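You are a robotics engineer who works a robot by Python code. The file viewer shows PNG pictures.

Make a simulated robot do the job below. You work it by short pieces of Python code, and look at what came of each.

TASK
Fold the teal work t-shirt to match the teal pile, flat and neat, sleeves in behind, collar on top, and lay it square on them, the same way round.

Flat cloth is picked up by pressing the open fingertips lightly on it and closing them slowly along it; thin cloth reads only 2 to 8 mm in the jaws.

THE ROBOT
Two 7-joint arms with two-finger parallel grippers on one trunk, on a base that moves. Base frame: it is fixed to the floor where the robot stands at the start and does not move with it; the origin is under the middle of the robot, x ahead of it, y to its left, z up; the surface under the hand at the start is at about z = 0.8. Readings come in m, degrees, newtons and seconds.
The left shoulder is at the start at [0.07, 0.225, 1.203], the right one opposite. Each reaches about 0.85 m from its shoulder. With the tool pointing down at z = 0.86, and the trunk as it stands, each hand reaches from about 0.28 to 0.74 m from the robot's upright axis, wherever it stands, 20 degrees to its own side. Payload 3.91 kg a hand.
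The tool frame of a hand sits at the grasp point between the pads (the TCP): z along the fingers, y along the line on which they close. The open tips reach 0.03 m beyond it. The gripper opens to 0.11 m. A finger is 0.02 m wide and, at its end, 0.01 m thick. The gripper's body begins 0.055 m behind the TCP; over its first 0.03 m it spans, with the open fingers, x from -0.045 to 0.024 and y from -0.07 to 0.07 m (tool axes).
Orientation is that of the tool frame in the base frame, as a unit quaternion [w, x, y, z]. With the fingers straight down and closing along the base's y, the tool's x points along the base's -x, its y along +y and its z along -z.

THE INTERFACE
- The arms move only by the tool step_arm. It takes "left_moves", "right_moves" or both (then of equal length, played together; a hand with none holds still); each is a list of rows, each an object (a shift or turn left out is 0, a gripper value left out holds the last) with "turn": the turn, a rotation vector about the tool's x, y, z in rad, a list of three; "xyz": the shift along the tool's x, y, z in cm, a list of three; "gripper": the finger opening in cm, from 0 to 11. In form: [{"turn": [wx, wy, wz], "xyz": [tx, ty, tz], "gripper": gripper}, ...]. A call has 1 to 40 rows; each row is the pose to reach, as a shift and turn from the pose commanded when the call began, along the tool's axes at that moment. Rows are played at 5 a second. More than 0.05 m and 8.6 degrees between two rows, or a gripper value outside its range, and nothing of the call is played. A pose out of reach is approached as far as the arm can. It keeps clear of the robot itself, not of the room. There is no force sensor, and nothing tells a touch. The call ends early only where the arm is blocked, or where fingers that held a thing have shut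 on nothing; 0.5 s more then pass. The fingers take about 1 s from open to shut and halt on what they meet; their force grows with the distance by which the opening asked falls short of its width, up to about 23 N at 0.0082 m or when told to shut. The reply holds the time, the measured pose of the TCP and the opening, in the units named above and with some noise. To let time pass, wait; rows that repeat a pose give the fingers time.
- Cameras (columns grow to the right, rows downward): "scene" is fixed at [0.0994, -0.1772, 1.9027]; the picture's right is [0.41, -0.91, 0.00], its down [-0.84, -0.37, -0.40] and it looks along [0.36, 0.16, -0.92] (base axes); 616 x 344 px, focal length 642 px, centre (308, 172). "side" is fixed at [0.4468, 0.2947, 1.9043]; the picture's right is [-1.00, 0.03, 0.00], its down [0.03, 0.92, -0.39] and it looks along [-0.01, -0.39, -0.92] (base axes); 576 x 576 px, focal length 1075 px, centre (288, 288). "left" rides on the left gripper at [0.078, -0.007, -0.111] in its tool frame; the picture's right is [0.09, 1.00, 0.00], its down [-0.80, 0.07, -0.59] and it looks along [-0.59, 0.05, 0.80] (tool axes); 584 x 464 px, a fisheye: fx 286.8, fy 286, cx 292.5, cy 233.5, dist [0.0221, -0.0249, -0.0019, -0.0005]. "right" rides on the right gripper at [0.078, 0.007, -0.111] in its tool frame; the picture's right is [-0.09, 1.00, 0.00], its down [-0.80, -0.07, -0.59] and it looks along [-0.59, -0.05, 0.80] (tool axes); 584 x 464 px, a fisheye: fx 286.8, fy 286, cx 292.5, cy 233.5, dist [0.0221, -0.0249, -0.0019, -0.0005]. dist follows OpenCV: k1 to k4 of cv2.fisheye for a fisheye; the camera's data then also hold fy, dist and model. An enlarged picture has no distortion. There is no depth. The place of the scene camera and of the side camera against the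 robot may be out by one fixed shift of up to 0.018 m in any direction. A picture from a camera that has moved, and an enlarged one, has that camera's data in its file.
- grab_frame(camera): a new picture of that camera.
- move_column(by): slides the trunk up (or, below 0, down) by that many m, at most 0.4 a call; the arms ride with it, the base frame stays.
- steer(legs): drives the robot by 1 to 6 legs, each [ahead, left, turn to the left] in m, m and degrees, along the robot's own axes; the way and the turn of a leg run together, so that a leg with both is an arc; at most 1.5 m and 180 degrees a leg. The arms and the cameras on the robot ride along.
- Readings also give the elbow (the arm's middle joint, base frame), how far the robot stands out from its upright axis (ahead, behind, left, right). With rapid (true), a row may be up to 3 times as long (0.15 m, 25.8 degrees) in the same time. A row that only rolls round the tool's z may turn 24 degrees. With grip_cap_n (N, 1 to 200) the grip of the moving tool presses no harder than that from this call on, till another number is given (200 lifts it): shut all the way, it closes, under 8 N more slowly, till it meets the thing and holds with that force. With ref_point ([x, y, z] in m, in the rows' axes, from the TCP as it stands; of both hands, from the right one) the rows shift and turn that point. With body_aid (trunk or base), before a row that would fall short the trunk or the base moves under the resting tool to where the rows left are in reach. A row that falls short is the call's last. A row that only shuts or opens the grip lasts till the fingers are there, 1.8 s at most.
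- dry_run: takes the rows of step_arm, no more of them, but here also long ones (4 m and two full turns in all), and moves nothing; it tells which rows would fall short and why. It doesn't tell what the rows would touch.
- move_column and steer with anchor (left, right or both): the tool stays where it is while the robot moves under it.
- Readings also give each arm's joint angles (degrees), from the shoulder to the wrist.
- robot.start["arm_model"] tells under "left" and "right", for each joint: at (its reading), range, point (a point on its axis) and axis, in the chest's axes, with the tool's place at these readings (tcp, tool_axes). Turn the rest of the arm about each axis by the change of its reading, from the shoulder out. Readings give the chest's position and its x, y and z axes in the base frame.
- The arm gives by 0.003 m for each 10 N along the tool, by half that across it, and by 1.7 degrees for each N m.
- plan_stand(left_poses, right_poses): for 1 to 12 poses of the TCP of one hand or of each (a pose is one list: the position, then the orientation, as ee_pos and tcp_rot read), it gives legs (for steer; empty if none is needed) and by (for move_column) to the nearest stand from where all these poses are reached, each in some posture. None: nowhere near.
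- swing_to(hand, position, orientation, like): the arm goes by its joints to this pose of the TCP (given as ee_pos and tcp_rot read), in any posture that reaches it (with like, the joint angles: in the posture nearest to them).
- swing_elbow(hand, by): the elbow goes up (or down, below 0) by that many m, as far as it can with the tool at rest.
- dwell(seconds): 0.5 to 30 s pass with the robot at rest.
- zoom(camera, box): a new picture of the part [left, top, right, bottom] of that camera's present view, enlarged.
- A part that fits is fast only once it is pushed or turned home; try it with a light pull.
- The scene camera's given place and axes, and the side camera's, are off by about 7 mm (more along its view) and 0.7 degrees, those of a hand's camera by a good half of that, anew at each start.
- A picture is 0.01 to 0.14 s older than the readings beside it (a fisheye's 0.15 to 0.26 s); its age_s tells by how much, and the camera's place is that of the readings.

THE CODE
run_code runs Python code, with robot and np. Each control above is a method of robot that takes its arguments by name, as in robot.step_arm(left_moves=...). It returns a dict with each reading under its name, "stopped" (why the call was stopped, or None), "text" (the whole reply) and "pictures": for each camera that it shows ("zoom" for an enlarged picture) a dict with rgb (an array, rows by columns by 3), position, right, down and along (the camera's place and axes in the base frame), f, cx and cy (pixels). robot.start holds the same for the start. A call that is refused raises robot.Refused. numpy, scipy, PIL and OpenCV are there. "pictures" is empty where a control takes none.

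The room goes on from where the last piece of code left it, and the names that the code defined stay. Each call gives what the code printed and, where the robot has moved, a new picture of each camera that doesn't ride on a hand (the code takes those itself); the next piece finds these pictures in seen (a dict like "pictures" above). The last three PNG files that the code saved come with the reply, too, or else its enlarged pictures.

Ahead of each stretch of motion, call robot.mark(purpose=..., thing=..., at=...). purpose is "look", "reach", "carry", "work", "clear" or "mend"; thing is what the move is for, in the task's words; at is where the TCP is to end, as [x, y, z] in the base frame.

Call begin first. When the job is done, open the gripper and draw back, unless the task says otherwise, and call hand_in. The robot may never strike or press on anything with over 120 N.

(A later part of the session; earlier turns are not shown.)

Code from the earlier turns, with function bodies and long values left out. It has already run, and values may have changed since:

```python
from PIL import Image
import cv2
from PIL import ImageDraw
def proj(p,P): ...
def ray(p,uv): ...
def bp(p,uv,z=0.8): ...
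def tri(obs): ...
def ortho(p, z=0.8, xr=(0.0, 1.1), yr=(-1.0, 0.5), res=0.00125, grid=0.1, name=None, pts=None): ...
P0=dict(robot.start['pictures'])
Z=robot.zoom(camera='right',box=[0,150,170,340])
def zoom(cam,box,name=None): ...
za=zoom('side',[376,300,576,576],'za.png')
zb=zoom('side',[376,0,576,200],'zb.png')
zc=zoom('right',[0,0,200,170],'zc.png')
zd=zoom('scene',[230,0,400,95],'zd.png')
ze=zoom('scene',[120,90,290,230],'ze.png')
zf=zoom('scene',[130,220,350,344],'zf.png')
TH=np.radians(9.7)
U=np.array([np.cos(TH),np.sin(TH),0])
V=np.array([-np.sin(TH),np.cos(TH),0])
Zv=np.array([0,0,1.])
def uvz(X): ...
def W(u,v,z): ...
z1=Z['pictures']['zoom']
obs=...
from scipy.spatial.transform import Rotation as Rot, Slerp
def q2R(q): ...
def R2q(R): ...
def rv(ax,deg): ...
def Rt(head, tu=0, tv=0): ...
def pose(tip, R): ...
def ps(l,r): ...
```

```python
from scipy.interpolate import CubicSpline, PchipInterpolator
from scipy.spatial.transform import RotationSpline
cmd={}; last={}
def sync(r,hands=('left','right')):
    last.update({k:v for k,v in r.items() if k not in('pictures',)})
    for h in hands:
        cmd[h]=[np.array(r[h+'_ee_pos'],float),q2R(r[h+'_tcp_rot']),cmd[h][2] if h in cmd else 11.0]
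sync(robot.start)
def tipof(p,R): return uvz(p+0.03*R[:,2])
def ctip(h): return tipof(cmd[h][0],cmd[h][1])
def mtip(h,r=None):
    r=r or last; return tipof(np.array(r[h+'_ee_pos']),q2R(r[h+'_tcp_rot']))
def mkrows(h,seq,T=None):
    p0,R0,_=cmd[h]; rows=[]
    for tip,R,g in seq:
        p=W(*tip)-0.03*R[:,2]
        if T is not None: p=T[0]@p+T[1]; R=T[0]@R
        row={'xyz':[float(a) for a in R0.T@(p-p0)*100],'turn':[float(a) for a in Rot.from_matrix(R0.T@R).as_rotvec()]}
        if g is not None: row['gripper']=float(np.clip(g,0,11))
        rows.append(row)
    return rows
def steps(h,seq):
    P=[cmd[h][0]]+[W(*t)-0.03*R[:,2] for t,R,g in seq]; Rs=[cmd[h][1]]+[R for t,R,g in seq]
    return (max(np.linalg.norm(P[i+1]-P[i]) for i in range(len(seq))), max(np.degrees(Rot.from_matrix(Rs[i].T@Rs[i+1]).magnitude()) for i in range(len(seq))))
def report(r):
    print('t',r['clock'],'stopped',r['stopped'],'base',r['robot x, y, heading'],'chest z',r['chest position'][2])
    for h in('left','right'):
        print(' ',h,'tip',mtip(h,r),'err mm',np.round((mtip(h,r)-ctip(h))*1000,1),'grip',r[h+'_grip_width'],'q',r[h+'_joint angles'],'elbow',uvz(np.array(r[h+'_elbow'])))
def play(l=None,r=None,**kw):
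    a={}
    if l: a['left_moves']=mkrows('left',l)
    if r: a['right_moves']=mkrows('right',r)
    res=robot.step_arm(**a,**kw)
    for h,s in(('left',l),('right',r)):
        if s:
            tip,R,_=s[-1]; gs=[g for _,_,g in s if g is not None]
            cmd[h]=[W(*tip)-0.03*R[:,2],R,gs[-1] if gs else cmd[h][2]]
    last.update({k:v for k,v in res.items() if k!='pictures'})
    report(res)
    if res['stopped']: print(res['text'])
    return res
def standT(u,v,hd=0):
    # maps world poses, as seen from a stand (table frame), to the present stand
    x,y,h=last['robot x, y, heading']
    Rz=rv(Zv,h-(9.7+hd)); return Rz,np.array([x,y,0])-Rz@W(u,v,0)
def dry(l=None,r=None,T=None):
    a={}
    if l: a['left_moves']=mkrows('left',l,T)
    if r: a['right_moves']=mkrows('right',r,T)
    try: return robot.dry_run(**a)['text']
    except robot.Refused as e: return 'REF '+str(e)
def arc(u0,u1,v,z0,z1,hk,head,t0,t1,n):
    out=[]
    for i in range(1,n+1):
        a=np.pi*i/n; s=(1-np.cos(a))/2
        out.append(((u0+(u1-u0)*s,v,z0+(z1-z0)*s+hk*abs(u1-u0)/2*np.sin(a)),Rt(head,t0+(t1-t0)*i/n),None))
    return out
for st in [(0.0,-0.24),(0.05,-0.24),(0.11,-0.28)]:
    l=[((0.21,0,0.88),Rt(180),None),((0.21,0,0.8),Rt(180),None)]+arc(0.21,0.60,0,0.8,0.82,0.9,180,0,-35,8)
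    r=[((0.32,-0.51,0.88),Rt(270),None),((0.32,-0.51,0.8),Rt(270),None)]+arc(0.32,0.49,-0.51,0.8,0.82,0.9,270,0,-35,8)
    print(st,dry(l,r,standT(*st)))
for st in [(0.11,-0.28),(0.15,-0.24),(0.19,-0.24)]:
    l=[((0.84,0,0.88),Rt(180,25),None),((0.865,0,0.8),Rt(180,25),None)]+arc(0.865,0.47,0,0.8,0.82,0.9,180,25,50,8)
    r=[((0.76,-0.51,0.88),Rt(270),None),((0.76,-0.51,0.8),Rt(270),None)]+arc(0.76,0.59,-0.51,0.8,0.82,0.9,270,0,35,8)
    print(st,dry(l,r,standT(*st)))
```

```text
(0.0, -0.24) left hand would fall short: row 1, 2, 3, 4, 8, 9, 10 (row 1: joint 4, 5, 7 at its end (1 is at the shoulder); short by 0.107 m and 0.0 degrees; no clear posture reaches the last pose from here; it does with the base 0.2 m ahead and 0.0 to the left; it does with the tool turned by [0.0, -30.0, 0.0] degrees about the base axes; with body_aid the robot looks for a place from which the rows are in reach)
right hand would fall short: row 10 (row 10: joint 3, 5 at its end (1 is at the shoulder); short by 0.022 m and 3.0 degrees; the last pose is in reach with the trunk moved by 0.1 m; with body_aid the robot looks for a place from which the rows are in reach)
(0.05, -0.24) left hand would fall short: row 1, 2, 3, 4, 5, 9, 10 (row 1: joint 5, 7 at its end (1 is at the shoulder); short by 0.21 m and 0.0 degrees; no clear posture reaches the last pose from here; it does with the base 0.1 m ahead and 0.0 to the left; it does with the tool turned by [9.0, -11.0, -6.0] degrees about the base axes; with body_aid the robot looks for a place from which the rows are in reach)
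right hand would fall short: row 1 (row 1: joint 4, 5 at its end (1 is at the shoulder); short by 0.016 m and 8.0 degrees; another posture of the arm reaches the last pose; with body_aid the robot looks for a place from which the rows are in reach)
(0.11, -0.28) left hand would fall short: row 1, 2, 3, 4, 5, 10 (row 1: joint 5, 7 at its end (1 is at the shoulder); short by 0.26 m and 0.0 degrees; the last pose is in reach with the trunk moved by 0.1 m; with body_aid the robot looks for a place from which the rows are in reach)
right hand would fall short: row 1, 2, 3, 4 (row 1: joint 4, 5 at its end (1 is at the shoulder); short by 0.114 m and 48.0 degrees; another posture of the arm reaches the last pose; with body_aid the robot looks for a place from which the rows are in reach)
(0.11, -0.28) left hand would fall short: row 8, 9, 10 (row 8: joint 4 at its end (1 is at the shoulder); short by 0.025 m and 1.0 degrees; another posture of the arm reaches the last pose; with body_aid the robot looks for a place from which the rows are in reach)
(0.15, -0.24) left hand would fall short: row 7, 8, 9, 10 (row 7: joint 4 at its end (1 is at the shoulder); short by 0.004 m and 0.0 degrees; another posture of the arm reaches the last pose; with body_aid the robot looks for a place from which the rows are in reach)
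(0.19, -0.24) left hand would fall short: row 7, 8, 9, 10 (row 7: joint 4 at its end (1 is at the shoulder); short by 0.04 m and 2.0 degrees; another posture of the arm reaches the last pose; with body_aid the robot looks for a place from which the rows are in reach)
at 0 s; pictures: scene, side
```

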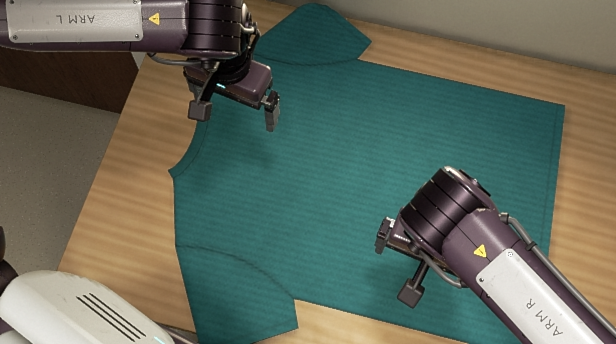

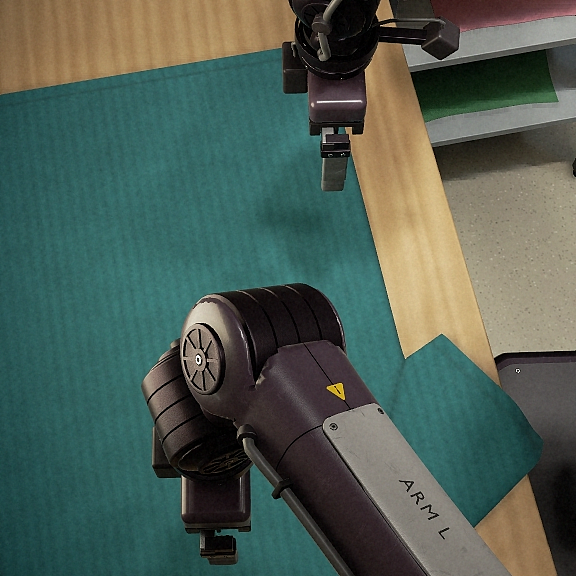

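```python
AM=robot.start['arm_model']
def _rot(a,t):
    K=np.array([[0,-a[2],a[1]],[a[2],0,-a[0]],[-a[1],a[0],0]]); return np.eye(3)+np.sin(t)*K+(1-np.cos(t))*K@K
MOD={}
for h in AM:
    m=AM[h]; ax=np.array(m['axis'],float); ax/=np.linalg.norm(ax,axis=1)[:,None]
    MOD[h]=dict(q0=np.radians(m['at']),lim=np.radians(m['range']),pt=np.array(m['point'],float),ax=ax,tcp=np.array(m['tcp'],float),R=Rot.from_matrix(np.array(m['tool_axes'],float).T).as_matrix())
def fk(h,q):
    m=MOD[h]; R=np.eye(3); t=np.zeros(3); pts=[]; axs=[]
    for i in range(7):
        pts.append(R@m['pt'][i]+t); axs.append(R@m['ax'][i])
        Ri=_rot(m['ax'][i],q[i]-m['q0'][i]); t=t+R@(m['pt'][i]-Ri@m['pt'][i]); R=R@Ri
    return R@m['tcp']+t,R@m['R'],np.array(pts),np.array(axs)
def ik(h,p,R,q,it=60,cen=0.05):
    m=MOD[h]; lo,hi=m['lim'][:,0]+0.03,m['lim'][:,1]-0.03; q=q.copy(); mid=(lo+hi)/2; half=(hi-lo)/2
    for k in range(it):
        P,Rr,pts,axs=fk(h,q)
        e=np.r_[p-P,0.25*Rot.from_matrix(R@Rr.T).as_rotvec()]
        J=np.vstack([np.cross(axs,P-pts).T,0.25*axs.T])
        free=np.ones(7)
        for _ in range(3):
            Jf=J*free; Ji=Jf.T@np.linalg.inv(Jf@Jf.T+1e-4*np.eye(6))
            g=-((q-mid)/half)**7*cen*(k<it-10)*free
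            dq=Ji@e+(np.eye(7)-Ji@Jf)@g
            bad=((q<=lo+1e-9)&(dq<0))|((q>=hi-1e-9)&(dq>0))
            if not (bad&(free>0)).any(): break
            free[bad]=0
        n=np.abs(dq).max()
        if n>0.25: dq*=0.25/n
        q=np.clip(q+dq,lo,hi)
    P,Rr,pts,axs=fk(h,q)
    return q,np.linalg.norm(p-P),np.degrees(Rot.from_matrix(R@Rr.T).magnitude()),pts
def tochest(tip,R,st):
    u,v,hd,cz=st; Rz=rv(Zv,9.7+hd); c=W(u,v,cz)+Rz@np.array([0.004,0,0])
    return Rz.T@(W(*tip)-0.03*R[:,2]-c),Rz.T@R
def simpath(h,seq,st,q=None,verbose=False,it=25):
    q=np.radians(last[h+'_joint angles']) if q is None else q
    worst=0; out=[]
    for i,(tip,R,g) in enumerate(seq):
        p,Rc=tochest(tip,R,st); q,e,a,pts=ik(h,p,Rc,q,it=80 if i==0 else it)
        out.append((e,a,q.copy(),pts)); worst=max(worst,e+a/300)
        if verbose:
            Rz=rv(Zv,9.7+st[2]); el=uvz(Rz@pts[3]+W(st[0],st[1],st[3]))
            print('  ',np.round(tip,3),'e %.3f %.1f'%(e,a),np.round(np.degrees(q)).astype(int),'elbow',np.round(el,2))
    return worst,q,out
import time; t0=time.time()
for head in (180,90,135,0):
  for cz in (1.2,1.3):
    for st in [(-0.05,-0.2),(0.0,-0.2),(0.0,-0.1),(0.05,-0.2),(0.05,-0.3)]:
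        l=[((0.21,0,0.8),Rt(head),None)]
        w,q,o=simpath('left',l,st+(0,cz))
        print(head,cz,st,round(w,3),np.round(np.degrees(q)).astype(int),np.round(o[-1][3][3],2))
print(time.time()-t0)
```

```text
180 1.2 (-0.05, -0.2) 0.0 [  81   60 -110  138  -74  -23  166] [ 0.23  0.48 -0.03]
180 1.2 (0.0, -0.2) 0.013 [ 60  63 -94 142 -82 -31 168] [ 0.2   0.48 -0.08]
180 1.2 (0.0, -0.1) 0.051 [ 51  49 -87 137 -82 -35 170] [ 0.23  0.44 -0.13]
180 1.2 (0.05, -0.2) 0.044 [ 52  61 -95 142 -82 -39 170] [ 0.19  0.48 -0.1 ]
180 1.2 (0.05, -0.3) 0.034 [ 117  126 -145  142  -82  -32  112] [-0.07  0.48 -0.09]
180 1.3 (-0.05, -0.2) 0.0 [  60   57 -106  123  -61  -35  148] [ 0.22  0.47 -0.09]
180 1.3 (0.0, -0.2) 0.0 [  50   61 -103  128  -59  -43  147] [ 0.19  0.48 -0.11]
180 1.3 (0.0, -0.1) 0.0 [ 41  37 -91 121 -82 -49 170] [ 0.23  0.39 -0.19]
180 1.3 (0.05, -0.2) 0.0 [ 38  66 -99 133 -54 -52 141] [ 0.15  0.49 -0.11]
180 1.3 (0.05, -0.3) 0.0 [  48   89 -112  132  -34  -38  113] [ 0.08  0.53 -0.02]
90 1.2 (-0.05, -0.2) 0.0 [  89   58 -119  138  -70  -22   77] [ 0.24  0.47 -0.01]
90 1.2 (0.0, -0.2) 0.013 [ 60  63 -94 142 -82 -31  78] [ 0.2   0.48 -0.08]
90 1.2 (0.0, -0.1) 0.0 [  92   23 -122  139  -67  -22  112] [0.35 0.33 0.  ]
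90 1.2 (0.05, -0.2) 0.044 [ 50  61 -94 142 -82 -39  79] [ 0.19  0.48 -0.1 ]
90 1.2 (0.05, -0.3) 0.034 [ 117  126 -145  142  -82  -32   22] [-0.07  0.48 -0.09]
90 1.3 (-0.05, -0.2) 0.0 [  67   56 -115  123  -58  -34   60] [ 0.23  0.46 -0.08]
90 1.3 (0.0, -0.2) 0.0 [  60   59 -114  129  -56  -41   60] [ 0.21  0.47 -0.09]
90 1.3 (0.0, -0.1) 0.0 [  69   28 -121  123  -63  -37   91] [ 0.32  0.35 -0.11]
90 1.3 (0.05, -0.2) 0.0 [  52   63 -114  133  -51  -50   55] [ 0.18  0.49 -0.1 ]
90 1.3 (0.05, -0.3) 0.0 [  48   89 -113  132  -34  -38   23] [ 0.08  0.53 -0.02]
135 1.2 (-0.05, -0.2) 0.0 [  88   58 -117  138  -71  -22  122] [ 0.24  0.47 -0.01]
135 1.2 (0.0, -0.2) 0.013 [ 60  63 -94 142 -82 -31 123] [ 0.2   0.48 -0.08]
135 1.2 (0.0, -0.1) 0.0 [  89   25 -119  139  -70  -23  156] [ 0.35  0.33 -0.01]
135 1.2 (0.05, -0.2) 0.044 [ 50  61 -94 142 -82 -39 124] [ 0.19  0.48 -0.1 ]
135 1.2 (0.05, -0.3) 0.034 [ 117  126 -145  142  -82  -32   67] [-0.07  0.48 -0.09]
135 1.3 (-0.05, -0.2) 0.0 [  66   56 -114  123  -58  -34  105] [ 0.23  0.46 -0.08]
135 1.3 (0.0, -0.2) 0.0 [  60   59 -114  129  -56  -42  104] [ 0.21  0.47 -0.09]
135 1.3 (0.0, -0.1) 0.0 [  65   31 -117  123  -66  -39  134] [ 0.3   0.36 -0.12]
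135 1.3 (0.05, -0.2) 0.0 [  51   63 -113  133  -51  -50  100] [ 0.18  0.49 -0.1 ]
135 1.3 (0.05, -0.3) 0.0 [  48   89 -112  132  -34  -38   68] [ 0.08  0.53 -0.02]
0 1.2 (-0.05, -0.2) 0.0 [ -19   38  -35  139   60 -110  169] [ 0.    0.4  -0.23]
0 1.2 (0.0, -0.2) 0.286 [-32 -21  52 126 -82 -64 170] [-0.07  0.13 -0.25]
0 1.2 (0.0, -0.1) 0.051 [  -1   40  -69  137   82 -106  170] [ 0.07  0.4  -0.24]
0 1.2 (0.05, -0.2) 0.044 [ -16   52  -62  142   82 -100  170] [ 0.02  0.45 -0.2 ]
0 1.2 (0.05, -0.3) 0.08 [  59  -21  145  142  -82 -113  121] [ 0.3   0.13 -0.16]
0 1.3 (-0.05, -0.2) 0.0 [-29  15 -24 123  58 -91 150] [-0.06  0.3  -0.26]
0 1.3 (0.0, -0.2) 0.0 [-40  13 -24 128  61 -84 146] [-0.11  0.29 -0.24]
0 1.3 (0.0, -0.1) 0.0 [ -6  30 -69 121  82 -94 170] [ 0.04  0.36 -0.27]
0 1.3 (0.05, -0.2) 0.0 [-54   2 -19 133  57 -73 137] [-0.16  0.23 -0.19]
0 1.3 (0.05, -0.3) 0.012 [-51 -21  25 133 -22 -77 170] [-0.14  0.12 -0.19]
0.7091329097747803
at 0 s; pictures: none, as the robot has not moved
```

```python
def line(a,b,n,ease=False):
    (p0,R0,g0),(p1,R1,g1)=a,b; sl=Slerp([0,1],Rot.from_matrix([R0,R1])); out=[]
    for i in range(1,n+1):
        s=i/n
        if ease: s=s*s*(3-2*s)
        out.append((np.array(p0)*(1-s)+np.array(p1)*s,sl(s).as_matrix(),None if g1 is None or g0 is None else g0+(g1-g0)*s))
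    return out
for st in [(-0.02,-0.22),(-0.04,-0.22),(-0.06,-0.22),(-0.04,-0.26)]:
  for hl in (180,):
    l=[((0.21,0,0.88),Rt(hl),None),((0.21,0,0.8),Rt(hl),None)]+arc(0.21,0.59,0,0.8,0.82,0.9,hl,0,0,8)+[((0.62,0,0.85),Rt(hl),None)]
    r=[((0.31,-0.51,0.88),Rt(270),None),((0.31,-0.51,0.8),Rt(270),None)]+arc(0.33,0.49,-0.51,0.8,0.82,0.9,270,0,-20,8)+[((0.55,-0.51,0.82),Rt(270,-10),None)]
    print(st,dry(l,r,standT(*st)))
```

```text
(-0.02, -0.22) left hand would fall short: row 1, 2, 3, 4 (row 1: joint 5, 7 at its end (1 is at the shoulder); short by 0.095 m and 0.0 degrees; another posture of the arm reaches the last pose; with body_aid the robot looks for a place from which the rows are in reach)
(-0.04, -0.22) left hand would fall short: row 1, 2, 3, 4 (row 1: joint 4, 5, 7 at its end (1 is at the shoulder); short by 0.051 m and 0.0 degrees; another posture of the arm reaches the last pose; with body_aid the robot looks for a place from which the rows are in reach)
(-0.06, -0.22) left hand would fall short: row 1 (row 1: joint 4, 5 at its end (1 is at the shoulder); short by 0.02 m and 0.0 degrees; another posture of the arm reaches the last pose; with body_aid the robot looks for a place from which the rows are in reach)
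(-0.04, -0.26) left hand would fall short: row 1, 2, 3 (row 1: joint 4, 5 at its end (1 is at the shoulder); short by 0.056 m and 0.0 degrees; another posture of the arm reaches the last pose; with body_aid the robot looks for a place from which the rows are in reach)
at 0 s; pictures: scene, side
```

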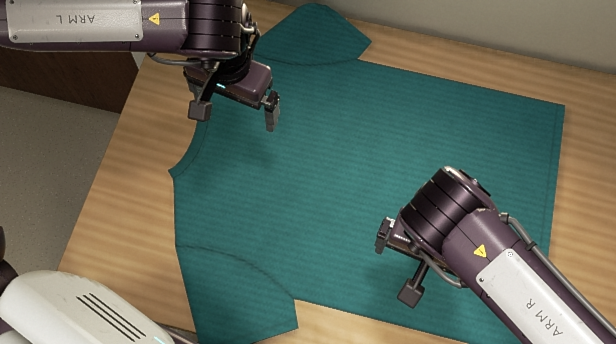

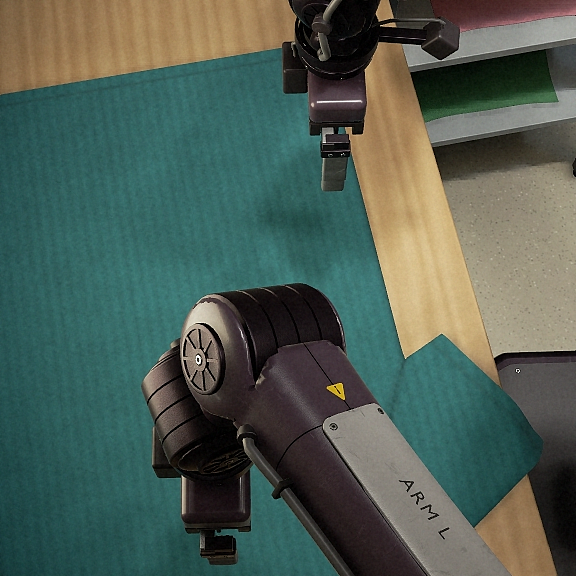

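```python
def standT(u,v,hd=0,dz=0):
    x,y,h=last['robot x, y, heading']
    Rz=rv(Zv,h-(9.7+hd)); return Rz,np.array([x,y,-dz])-Rz@W(u,v,0)
for st in [(0.0,-0.22,0,0.08),(-0.02,-0.22,0,0.08),(0.0,-0.22,0,0.11),(0.02,-0.24,0,0.11),(0.02,-0.27,0,0.11)]:
  for hl in (180,):
    l=[((0.25,0,0.92),Rt(hl),None),((0.21,0,0.84),Rt(hl),None),((0.21,0,0.8),Rt(hl),None)]+arc(0.21,0.59,0,0.8,0.82,0.9,hl,0,0,8)+[((0.62,0,0.85),Rt(hl),None)]
    r=[((0.33,-0.51,0.92),Rt(250),None),((0.31,-0.51,0.84),Rt(270),None),((0.31,-0.51,0.8),Rt(270),None)]+arc(0.33,0.49,-0.51,0.8,0.82,0.9,270,0,-20,8)+[((0.55,-0.51,0.82),Rt(270,-10),None)]
    print(st,dry(l,r,standT(*st)))
for st in [(0.15,-0.24,0,0.1),(0.17,-0.24,0,0.1),(0.19,-0.24,0,0.1)]:
    l=[((0.84,0,0.88),Rt(180,25),None),((0.865,0,0.8),Rt(180,25),None)]+arc(0.865,0.47,0,0.8,0.82,0.9,180,25,30,8)
    r=[((0.76,-0.51,0.88),Rt(270),None),((0.76,-0.51,0.8),Rt(270),None)]+arc(0.76,0.59,-0.51,0.8,0.82,0.9,270,0,25,8)+[((0.53,-0.51,0.82),Rt(270,20),None)]
    print(st,dry(l,r,standT(*st)))
```

```text
(0.0, -0.22, 0, 0.08) left hand would fall short: row 1 (row 1: joint 4, 5 at its end (1 is at the shoulder); short by 0.018 m and 0.0 degrees; another posture of the arm reaches the last pose; with body_aid the robot looks for a place from which the rows are in reach)
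(-0.02, -0.22, 0, 0.08) every row is in reach
(0.0, -0.22, 0, 0.11) every row is in reach
(0.02, -0.24, 0, 0.11) every row is in reach
(0.02, -0.27, 0, 0.11) every row is in reach
(0.15, -0.24, 0, 0.1) REF give rows for one hand, or as many for the one as for the other
(0.17, -0.24, 0, 0.1) REF give rows for one hand, or as many for the one as for the other
(0.19, -0.24, 0, 0.1) REF give rows for one hand, or as many for the one as for the other
at 0 s; pictures: scene, side
```

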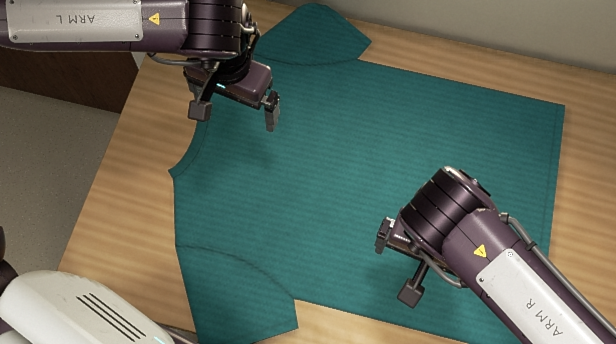

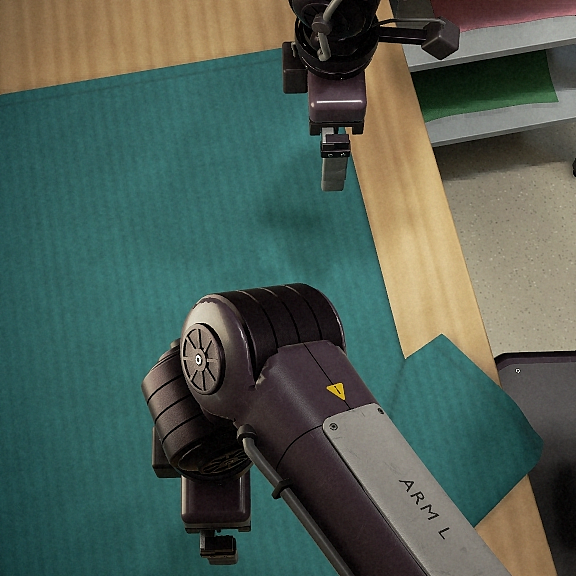

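```python
def leg_to(u,v,hd):
    x,y,h=last['robot x, y, heading']; th=9.7+hd-h
    d=rv(Zv,-(h+th/2))@(W(u,v,0)-np.array([x,y,0])); k=1/np.sinc(np.radians(th)/2/np.pi)
    return [float(d[0]*k),float(d[1]*k),float(th)]
def grab(c): return robot.grab_frame(camera=c)['pictures'][c]
def big(p,name,s=2): Image.fromarray(p['rgb']).resize((p['rgb'].shape[1]*s,p['rgb'].shape[0]*s),Image.LANCZOS).save(name)
def tortho(p,z=0.8,ur=(0.1,1.0),vr=(-1.05,0.35),res=0.00125,grid=0.1,name=None,pts=None,gain=1.0):
    us=np.arange(ur[1],ur[0],-res); vs=np.arange(vr[1],vr[0],-res)
    A,B=np.meshgrid(us,vs,indexing='ij')
    uv=proj(p,A[...,None]*U+B[...,None]*V+z*Zv).astype(np.float32)
    im=cv2.remap(p['rgb'],uv[...,0],uv[...,1],cv2.INTER_CUBIC)
    if gain!=1: im=np.clip(im.astype(float)*gain,0,255).astype(np.uint8)
    I=Image.fromarray(im); D=ImageDraw.Draw(I,'RGBA')
    if grid:
        for x in np.arange(np.ceil(ur[0]/grid-1e-6)*grid,ur[1],grid):
            r=(ur[1]-x)/res; D.line([(0,r),(I.width,r)],fill=(255,255,255,60)); D.text((2,r),'%.2f'%x,fill=(255,255,0,255))
        for y in np.arange(np.ceil(vr[0]/grid-1e-6)*grid,vr[1],grid):
            c=(vr[1]-y)/res; D.line([(c,0),(c,I.height)],fill=(255,255,255,60)); D.text((c+2,2),'%.2f'%y,fill=(255,255,0,255))
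    if pts is not None:
        for q in pts:
            c=(vr[1]-q[1])/res; r=(ur[1]-q[0])/res
            D.ellipse([c-3,r-3,c+3,r+3],outline=(255,0,0,255))
    if name: I.save(name)
    return I
robot.mark(purpose='reach',thing='teal work t-shirt: near sleeve and near hem corner',at=[float(a) for a in W(0.21,0.0,0.83)])
lg=leg_to(0.01,-0.235,0); print(lg)
r=robot.steer(legs=[lg]); sync(r); report(r)
R1=grab('right'); L1=grab('left'); R1z=zoom('right',[20,60,280,320])
r=robot.move_column(by=0.11); sync(r); report(r)
R2=grab('right'); L2=grab('left'); R2z=zoom('right',[20,60,280,320])
big(R1,'a.png'); big(R2,'b.png'); big(L2,'c.png')
print(uvz(np.array(r['robot x, y, heading'][:2]+[0])))
```

```text
[0.029138124640085222, -0.23272615312157485, 9.7]
t 2.4 stopped None base [0.0474, -0.226, 9.9] chest z 1.2023
  left tip [ 0.4943 -0.1202  1.031 ] err mm [0. 0. 0.] grip 0.1101 q [128.0, 25.9, -117.4, 99.2, -75.6, 31.6, 159.2] elbow [0.3031 0.1054 1.366 ]
  right tip [ 0.3914 -0.4612  1.0059] err mm [0. 0. 0.] grip 0.1101 q [140.1, 53.0, -126.7, 127.8, -77.3, 25.5, 158.3] elbow [ 0.2118 -0.6896  1.343 ]
t 4.3 stopped None base [0.0473, -0.226, 9.9] chest z 1.3125
  left tip [ 0.4947 -0.1195  1.1401] err mm [0. 0. 0.] grip 0.1101 q [128.0, 25.9, -117.5, 99.3, -75.4, 31.5, 159.3] elbow [0.3031 0.1054 1.476 ]
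  right tip [ 0.3918 -0.4603  1.1151] err mm [0. 0. 0.] grip 0.1101 q [140.0, 53.0, -126.7, 127.9, -77.2, 25.3, 158.4] elbow [ 0.2128 -0.6897  1.453 ]
[ 0.0085 -0.2307  0.    ]
at 4 s; pictures: scene, side, a.png, b.png, c.png
```

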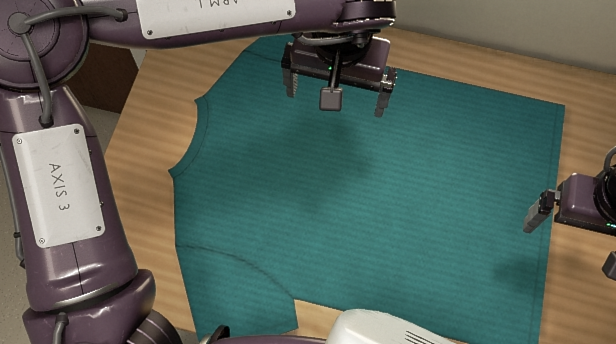

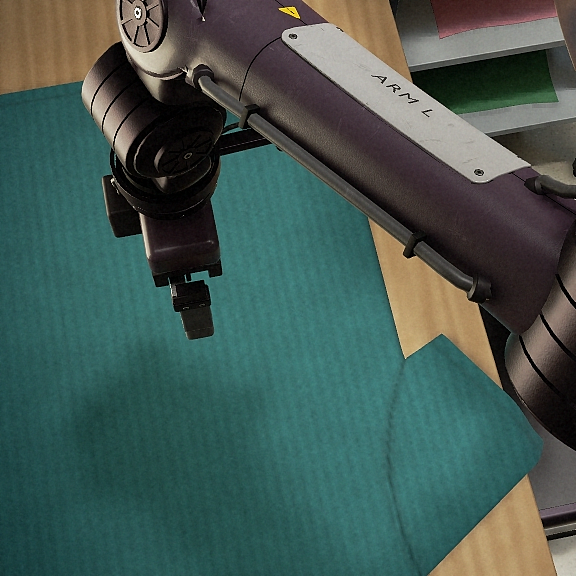

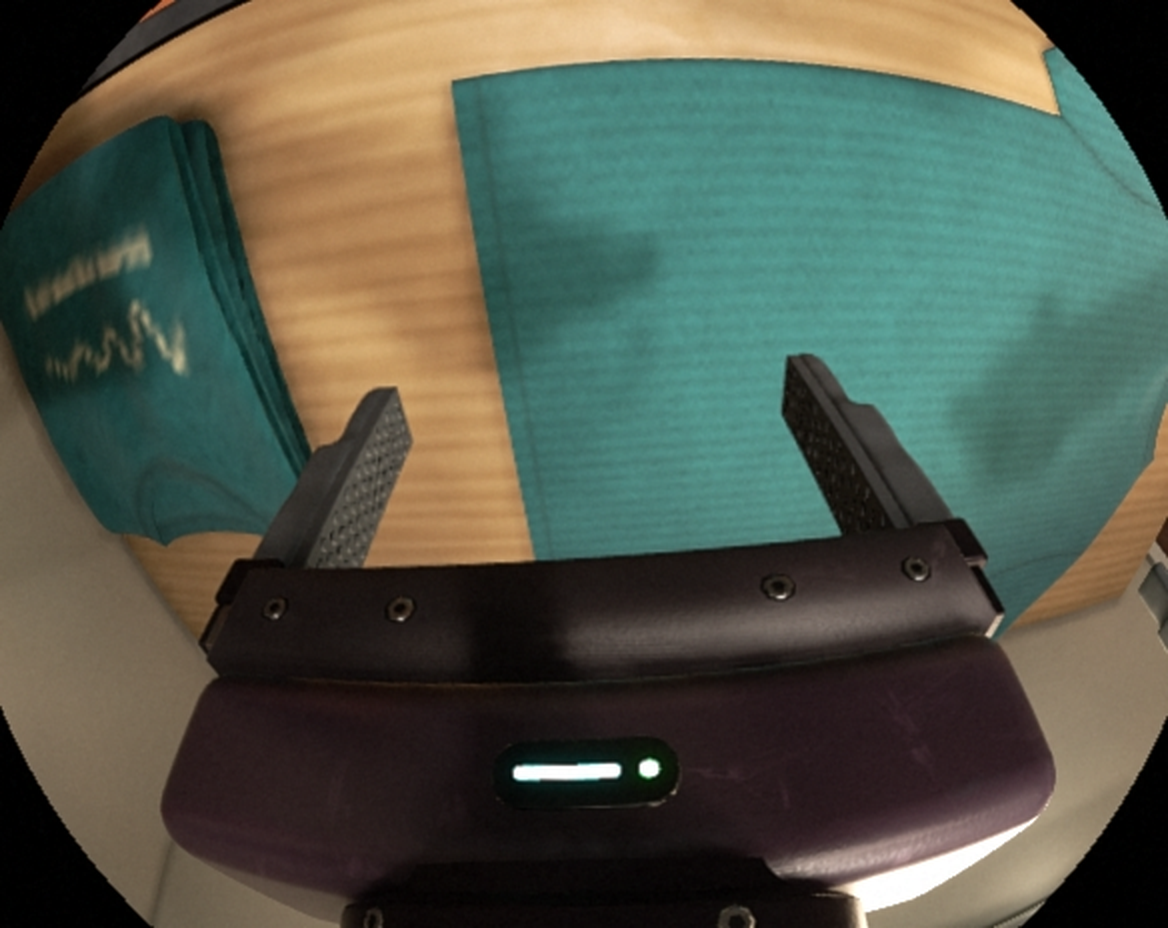

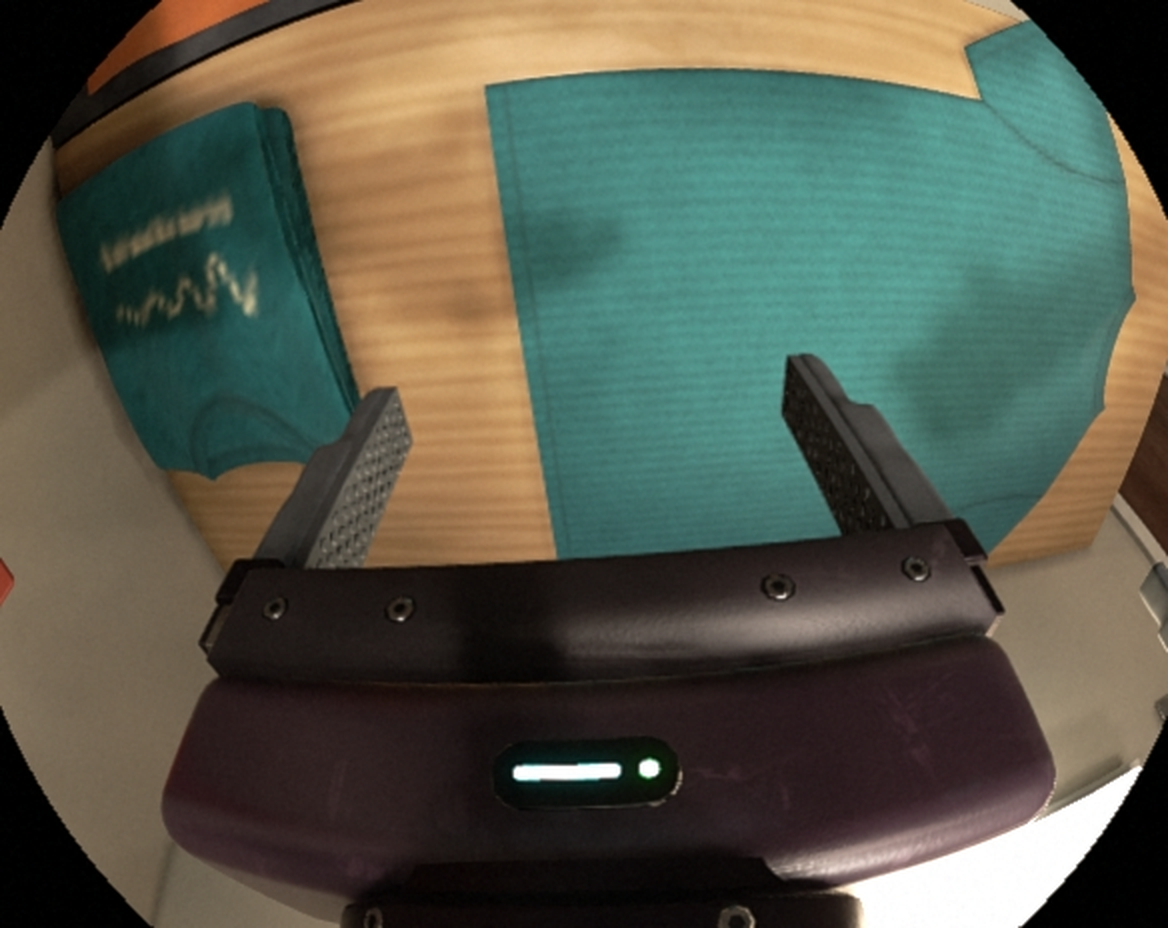

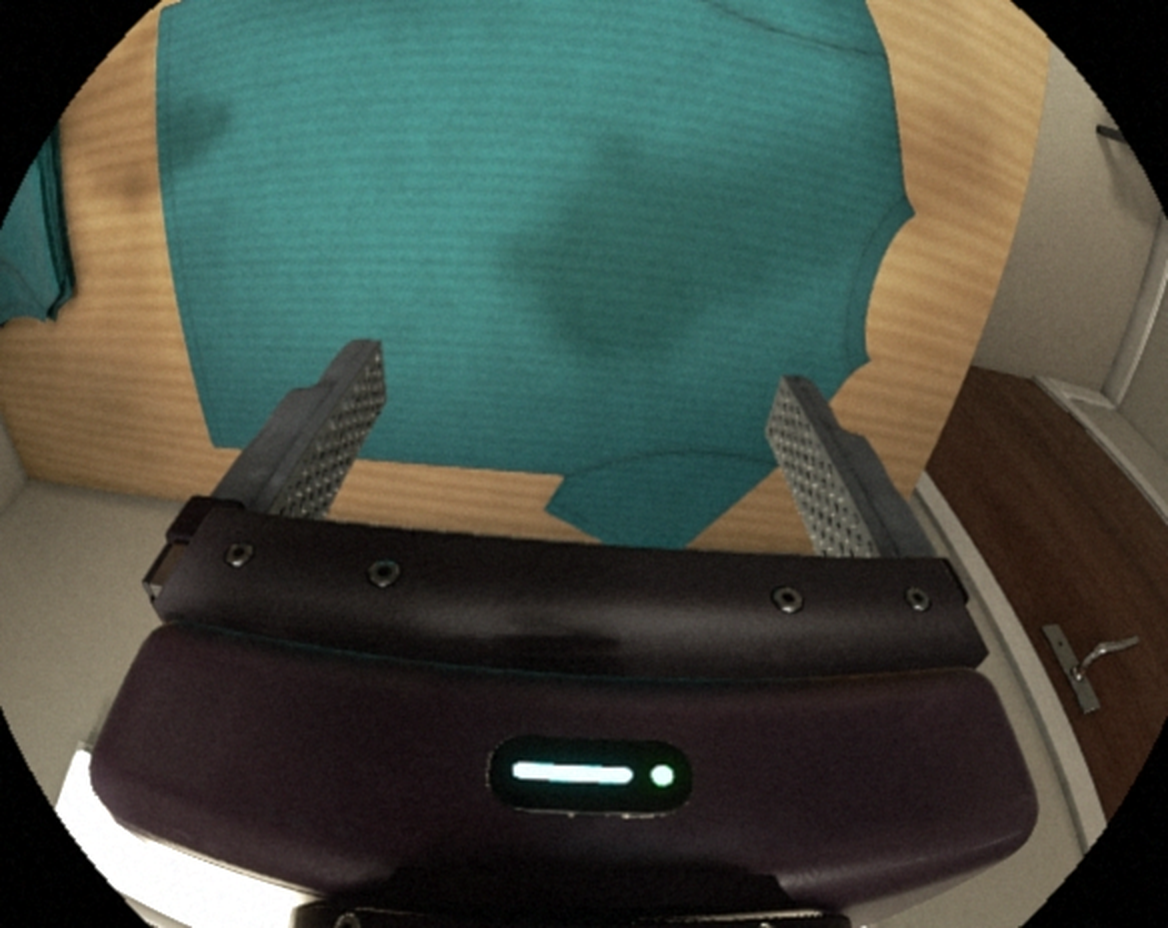

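```python
d=ray(R2,(3,290)); 
for vv in (-0.9,-0.95,-1.0):
    t=(vv-R2['position']@V)/(d@V); print('red',uvz(R2['position']+t*d))
def gortho(p,z,ur,vr,res=0.001):
    return np.array(tortho(p,z,ur,vr,res,grid=0)).astype(np.float32)
def score(pa,pb,z,ur,vr):
    a=gortho(pa,z,ur,vr)[...,0]; b=gortho(pb,z,ur,vr)[...,0]
    a=cv2.GaussianBlur(a,(0,0),1.5)-cv2.GaussianBlur(a,(0,0),10); b=cv2.GaussianBlur(b,(0,0),1.5)-cv2.GaussianBlur(b,(0,0),10)
    return float((a*b).sum()/np.sqrt((a*a).sum()*(b*b).sum()))
for pa,pb in((R1z,R2z),(z1,R2z),(z1,R1z)):
    zs=np.arange(0.81,0.89,0.002); s=[score(pa,pb,z,(0.31,0.45),(-0.92,-0.72)) for z in zs]
    print(zs[np.argmax(s)],max(s))
tortho(R1z,0.845,(0.15,0.70),(-1.05,-0.5),0.0007,0.05,'a.png',gain=1.4)
tortho(R2z,0.845,(0.15,0.70),(-1.05,-0.5),0.0007,0.05,'b.png',gain=1.4)
tortho(R2,0.8,name='c.png')
```

```text
red [ 0.4956 -0.9     1.0988]
red [ 0.5159 -0.95    1.0811]
red [ 0.5363 -1.      1.0635]
0.8360000000000001 0.9532091021537781
0.8340000000000001 0.9399178624153137
0.8340000000000001 0.9558395147323608
at 4 s; pictures: a.png, b.png, c.png
```

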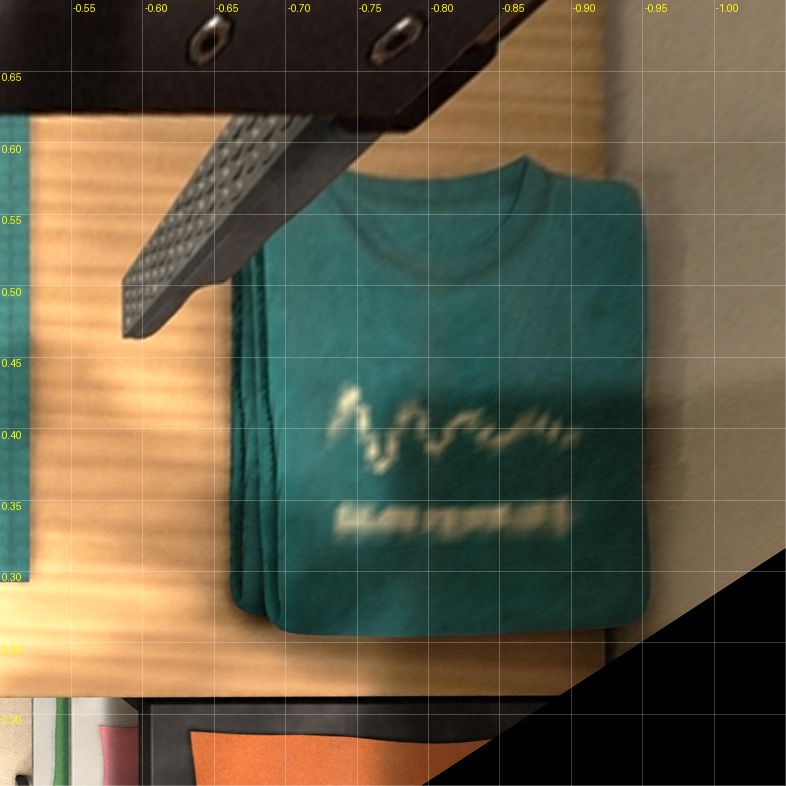

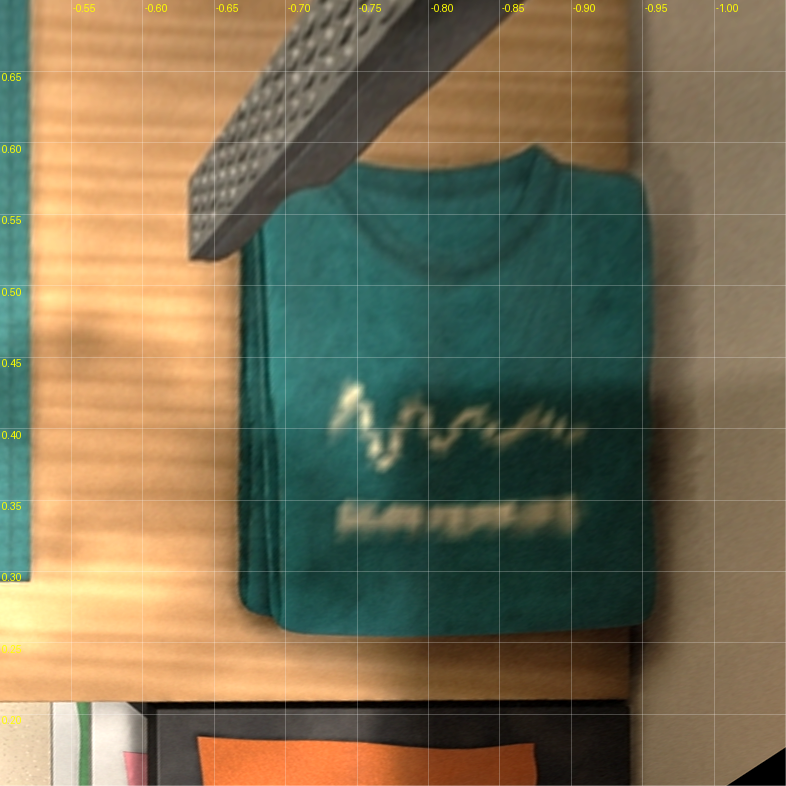

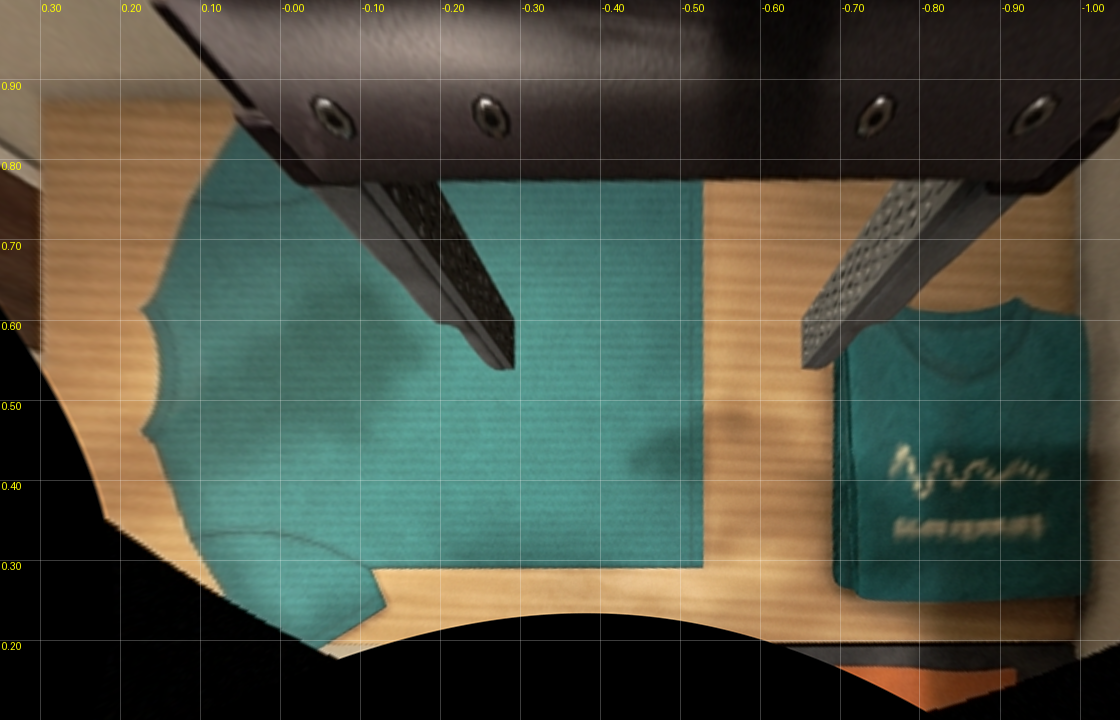

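```python
zr=zoom('right',[0,200,120,380],'a.png'); print({k:v for k,v in zr.items() if k!='rgb'})
zl=zoom('left',[0,40,140,300],'b.png')
A=tortho(R1z,0.83,(0.2,0.66),(-1.02,-0.62),0.0007,0.05,gain=1.4); B=tortho(R2z,0.83,(0.2,0.66),(-1.02,-0.62),0.0007,0.05,gain=1.4)
def hcat(ims,name):
    I=Image.new('RGB',(sum(i.width for i in ims),max(i.height for i in ims))); x=0
    for i in ims: I.paste(i,(x,0)); x+=i.width
    I.save(name)
hcat([A,B],'c.png')
```

```text
{'position': array([ 0.3865, -0.3952,  1.2563]), 'right': array([-0.0804,  0.9968, -0.0006]), 'down': array([0.8027, 0.0651, 0.5928]), 'along': array([ 0.591 ,  0.0472, -0.8053]), 'f': 249.9, 'cx': 535.8, 'cy': 47.8, 'age_s': 0.232}
at 4 s; pictures: a.png, b.png, c.png
```

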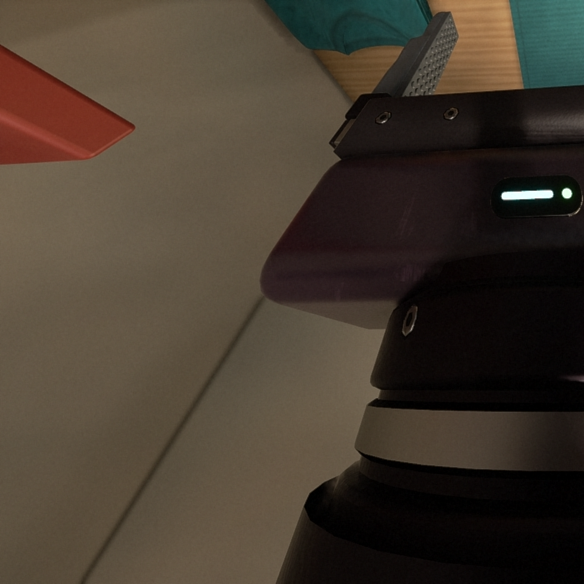

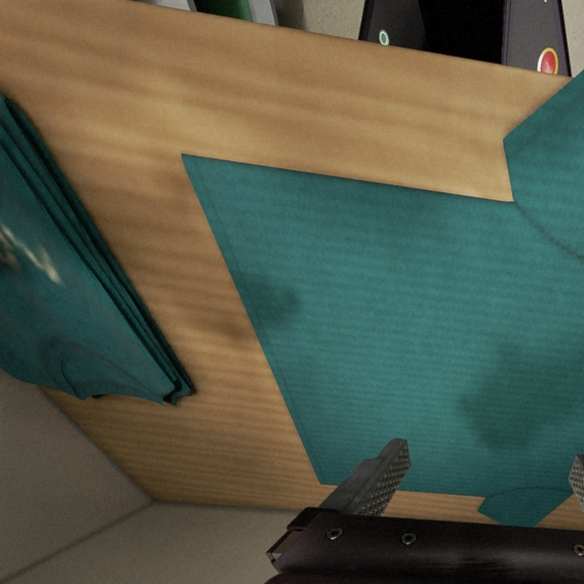

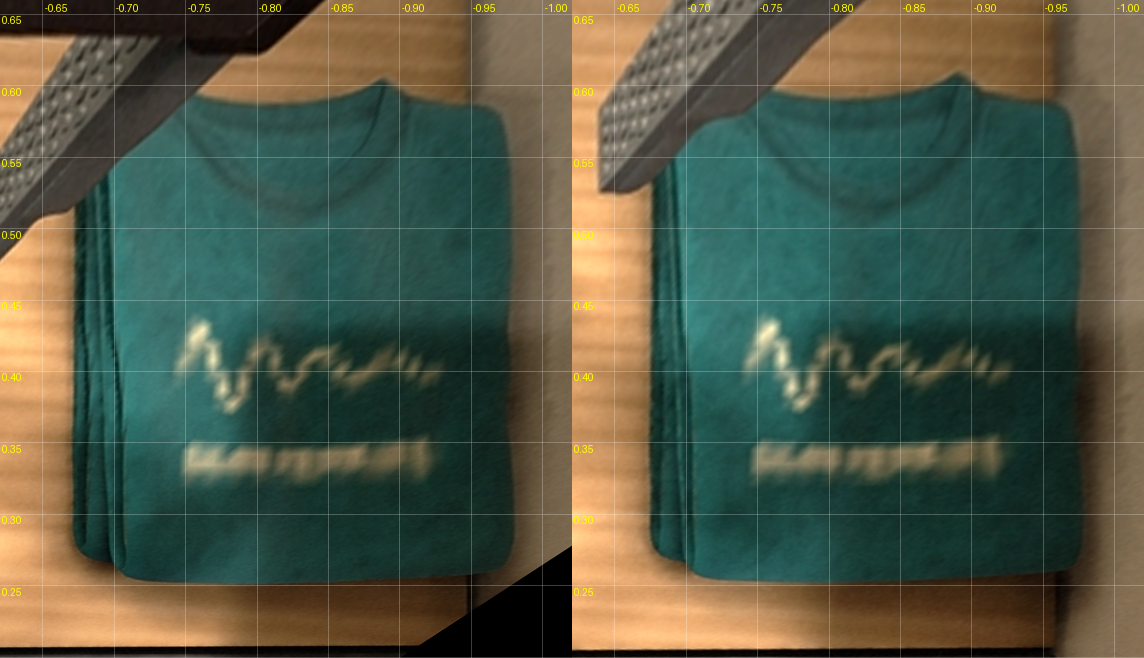

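```python
def edge_dirs(p,a,b):
    n=np.cross(ray(p,a),ray(p,b)); n/=np.linalg.norm(n); return np.round(uvz(n),3)
print('A',edge_dirs(zr,(0,45),(135,127)),'B',edge_dirs(zr,(135,127),(92,157)),'C',edge_dirs(zr,(92,157),(0,163)),'D',edge_dirs(zr,(0,108),(88,155)))
for q in [(135,127),(92,157),(0,45),(0,108),(0,163)]:
    print(q,uvz(ray(zr,q)))
print(uvz(zr['position']))
print('room corner',edge_dirs(zr,(262,300),(85,583)),uvz(ray(zr,(262,300))), uvz(ray(zr,(85,583))), uvz(zl['position']), uvz(ray(zl,(150,505))),uvz(ray(zl,(0,578))))
zr2=zoom('right',[0,120,30,464],'a.png'); print(zr2['f'],zr2['cx'],zr2['cy'])
zl2=zoom('left',[0,200,30,400],'b.png'); print(zl2['f'],zl2['cx'],zl2['cy'])
```

```text
A [-0.008 -0.349  0.937] B [-0.917 -0.398  0.037] C [-0.588 -0.01  -0.809] D [-0.035 -0.296  0.955]
(135, 127) [ 0.3665 -0.873  -0.3217]
(92, 157) [ 0.3759 -0.889  -0.2615]
(0, 45) [ 0.1654 -0.9248 -0.3426]
(0, 108) [ 0.2496 -0.9276 -0.278 ]
(0, 163) [ 0.3195 -0.9216 -0.2202]
[ 0.3144 -0.4547  1.2563]
room corner [-0.682 -0.731  0.003] [ 0.7262 -0.6778 -0.115 ] [ 0.7226 -0.6733  0.1565] [ 0.4164 -0.1258  1.2817] [ 0.4272 -0.7949 -0.4309] [ 0.4511 -0.8583 -0.2447]
203.0 435.0 148.6
249.9 535.8 47.8
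at 4 s; pictures: a.png, b.png
```

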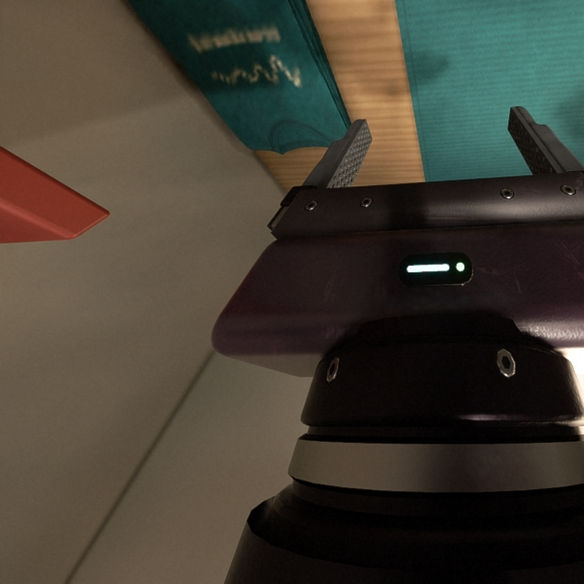

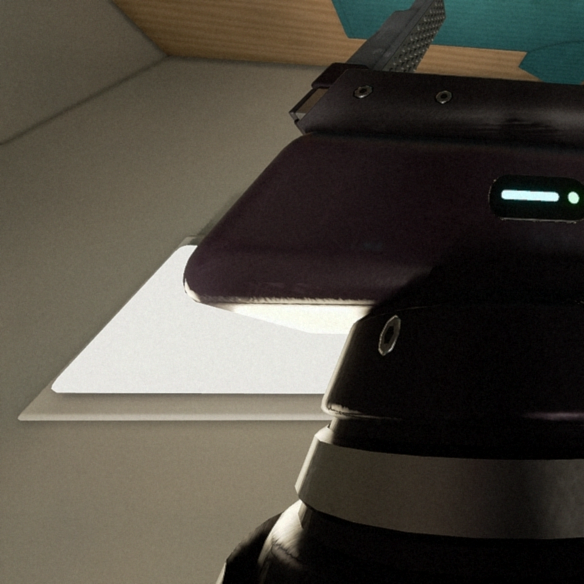

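```python
def stand():
    x,y,h=last['robot x, y, heading']; a=uvz(np.array([x,y,0])); return (a[0],a[1],h-9.7,last['chest position'][2])
def campose(h,tip,R):
    s=1 if h=='right' else -1
    p=dict(P0[h]); R0=q2R(robot.start[h+'_tcp_rot']); p0=np.array(robot.start[h+'_ee_pos'])
    tcp=W(*tip)-0.03*R[:,2]
    p['position']=tcp+R@R0.T@(P0[h]['position']-p0)
    for k in('right','down','along'): p[k]=R@R0.T@P0[h][k]
    return p
def cur(h): return (ctip(h),cmd[h][1],cmd[h][2])
sh=[W(0.46,-0.8,1.14),W(0.2,-0.8,1.14),W(-0.1,-0.8,1.14),W(0.46,-1.0,1.14),W(0.2,-0.9,1.35),W(0.0,-0.9,1.35)]
for hd,tu,tv,tip in [(180,0,-50,(0.36,-0.53,1.0)),(170,-15,-50,(0.33,-0.53,1.02)),(160,-15,-55,(0.33,-0.53,1.02)),(160,0,-65,(0.33,-0.53,1.05)),(150,0,-50,(0.33,-0.53,1.03))]:
    R=Rt(hd,tu,tv); seq=line(cur('right'),(tip,R,11),9)
    w,q,o=simpath('right',seq,stand()); c=campose('right',tip,R)
    st=stand(); el=uvz(rv(Zv,9.7+st[2])@o[-1][3][3]+W(st[0],st[1],st[3]))
    print(hd,tu,tv,round(w,3),np.round(np.degrees(q)),'elbow',el,'cam',uvz(c['position']),np.round(proj(c,np.array(sh))).astype(int).tolist())
    print(dry(None,seq))
```

```text
180 0 -50 0.059 [ 117.   10. -145.  114.  -82.   13.  170.] elbow [ 0.3474 -0.4922  1.4342] cam [ 0.2821 -0.4184  1.0864] [[94, 240], [32, 56], [-10000, -10000], [87, 195], [-52, 134], [-10000, -10000]]
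right hand would fall short: row 5, 6, 7, 8, 9 (row 5: joint 5, 7 at its end (1 is at the shoulder); short by 0.005 m and 2.0 degrees; another posture of the arm reaches the last pose; with body_aid the robot looks for a place from which the rows are in reach)
170 -15 -50 0.062 [ 120.    9. -145.  113.  -82.   27.  170.] elbow [ 0.3397 -0.4893  1.4509] cam [ 0.2866 -0.4029  1.1093] [[127, 286], [72, 104], [81, -55], [118, 247], [-24, 163], [-23, 58]]
right hand would fall short: row 5, 6, 7, 8, 9 (row 5: joint 5, 7 at its end (1 is at the shoulder); short by 0.011 m and 4.0 degrees; another posture of the arm reaches the last pose; with body_aid the robot looks for a place from which the rows are in reach)
160 -15 -55 0.111 [ 121.    9. -145.  111.  -82.   28.  170.] elbow [ 0.3387 -0.4882  1.453 ] cam [ 0.2884 -0.3893  1.0868] [[168, 293], [92, 130], [65, -21], [161, 257], [8, 195], [-13, 99]]
right hand would fall short: row 4, 5, 6, 7, 8, 9 (row 4: joint 5, 7 at its end (1 is at the shoulder); short by 0.016 m and 7.0 degrees; another posture of the arm reaches the last pose; with body_aid the robot looks for a place from which the rows are in reach)
160 0 -65 0.168 [ 132.   -1. -145.  117.  -82.   30.  170.] elbow [ 0.3062 -0.4355  1.5041] cam [ 0.2587 -0.3887  1.0807] [[216, 244], [118, 103], [52, -29], [203, 205], [42, 180], [-2, 99]]
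right hand would fall short: row 3, 4, 5, 6, 7, 8, 9 (row 3: joint 5, 7 at its end (1 is at the shoulder); short by 0.009 m and 6.0 degrees; another posture of the arm reaches the last pose; with body_aid the robot looks for a place from which the rows are in reach)
150 0 -50 0.175 [ 129.   30. -145.  118.  -82.   12.  170.] elbow [ 0.2929 -0.593   1.467 ] cam [ 0.2653 -0.3938  1.0871] [[204, 299], [73, 180], [-14, 55], [181, 265], [18, 274], [-41, 198]]
right hand would fall short: row 3, 4, 5, 6, 7, 8, 9 (row 3: joint 5, 7 at its end (1 is at the shoulder); short by 0.011 m and 5.0 degrees; another posture of the arm reaches the last pose; with body_aid the robot looks for a place from which the rows are in reach)
at 4 s; pictures: scene, side
```

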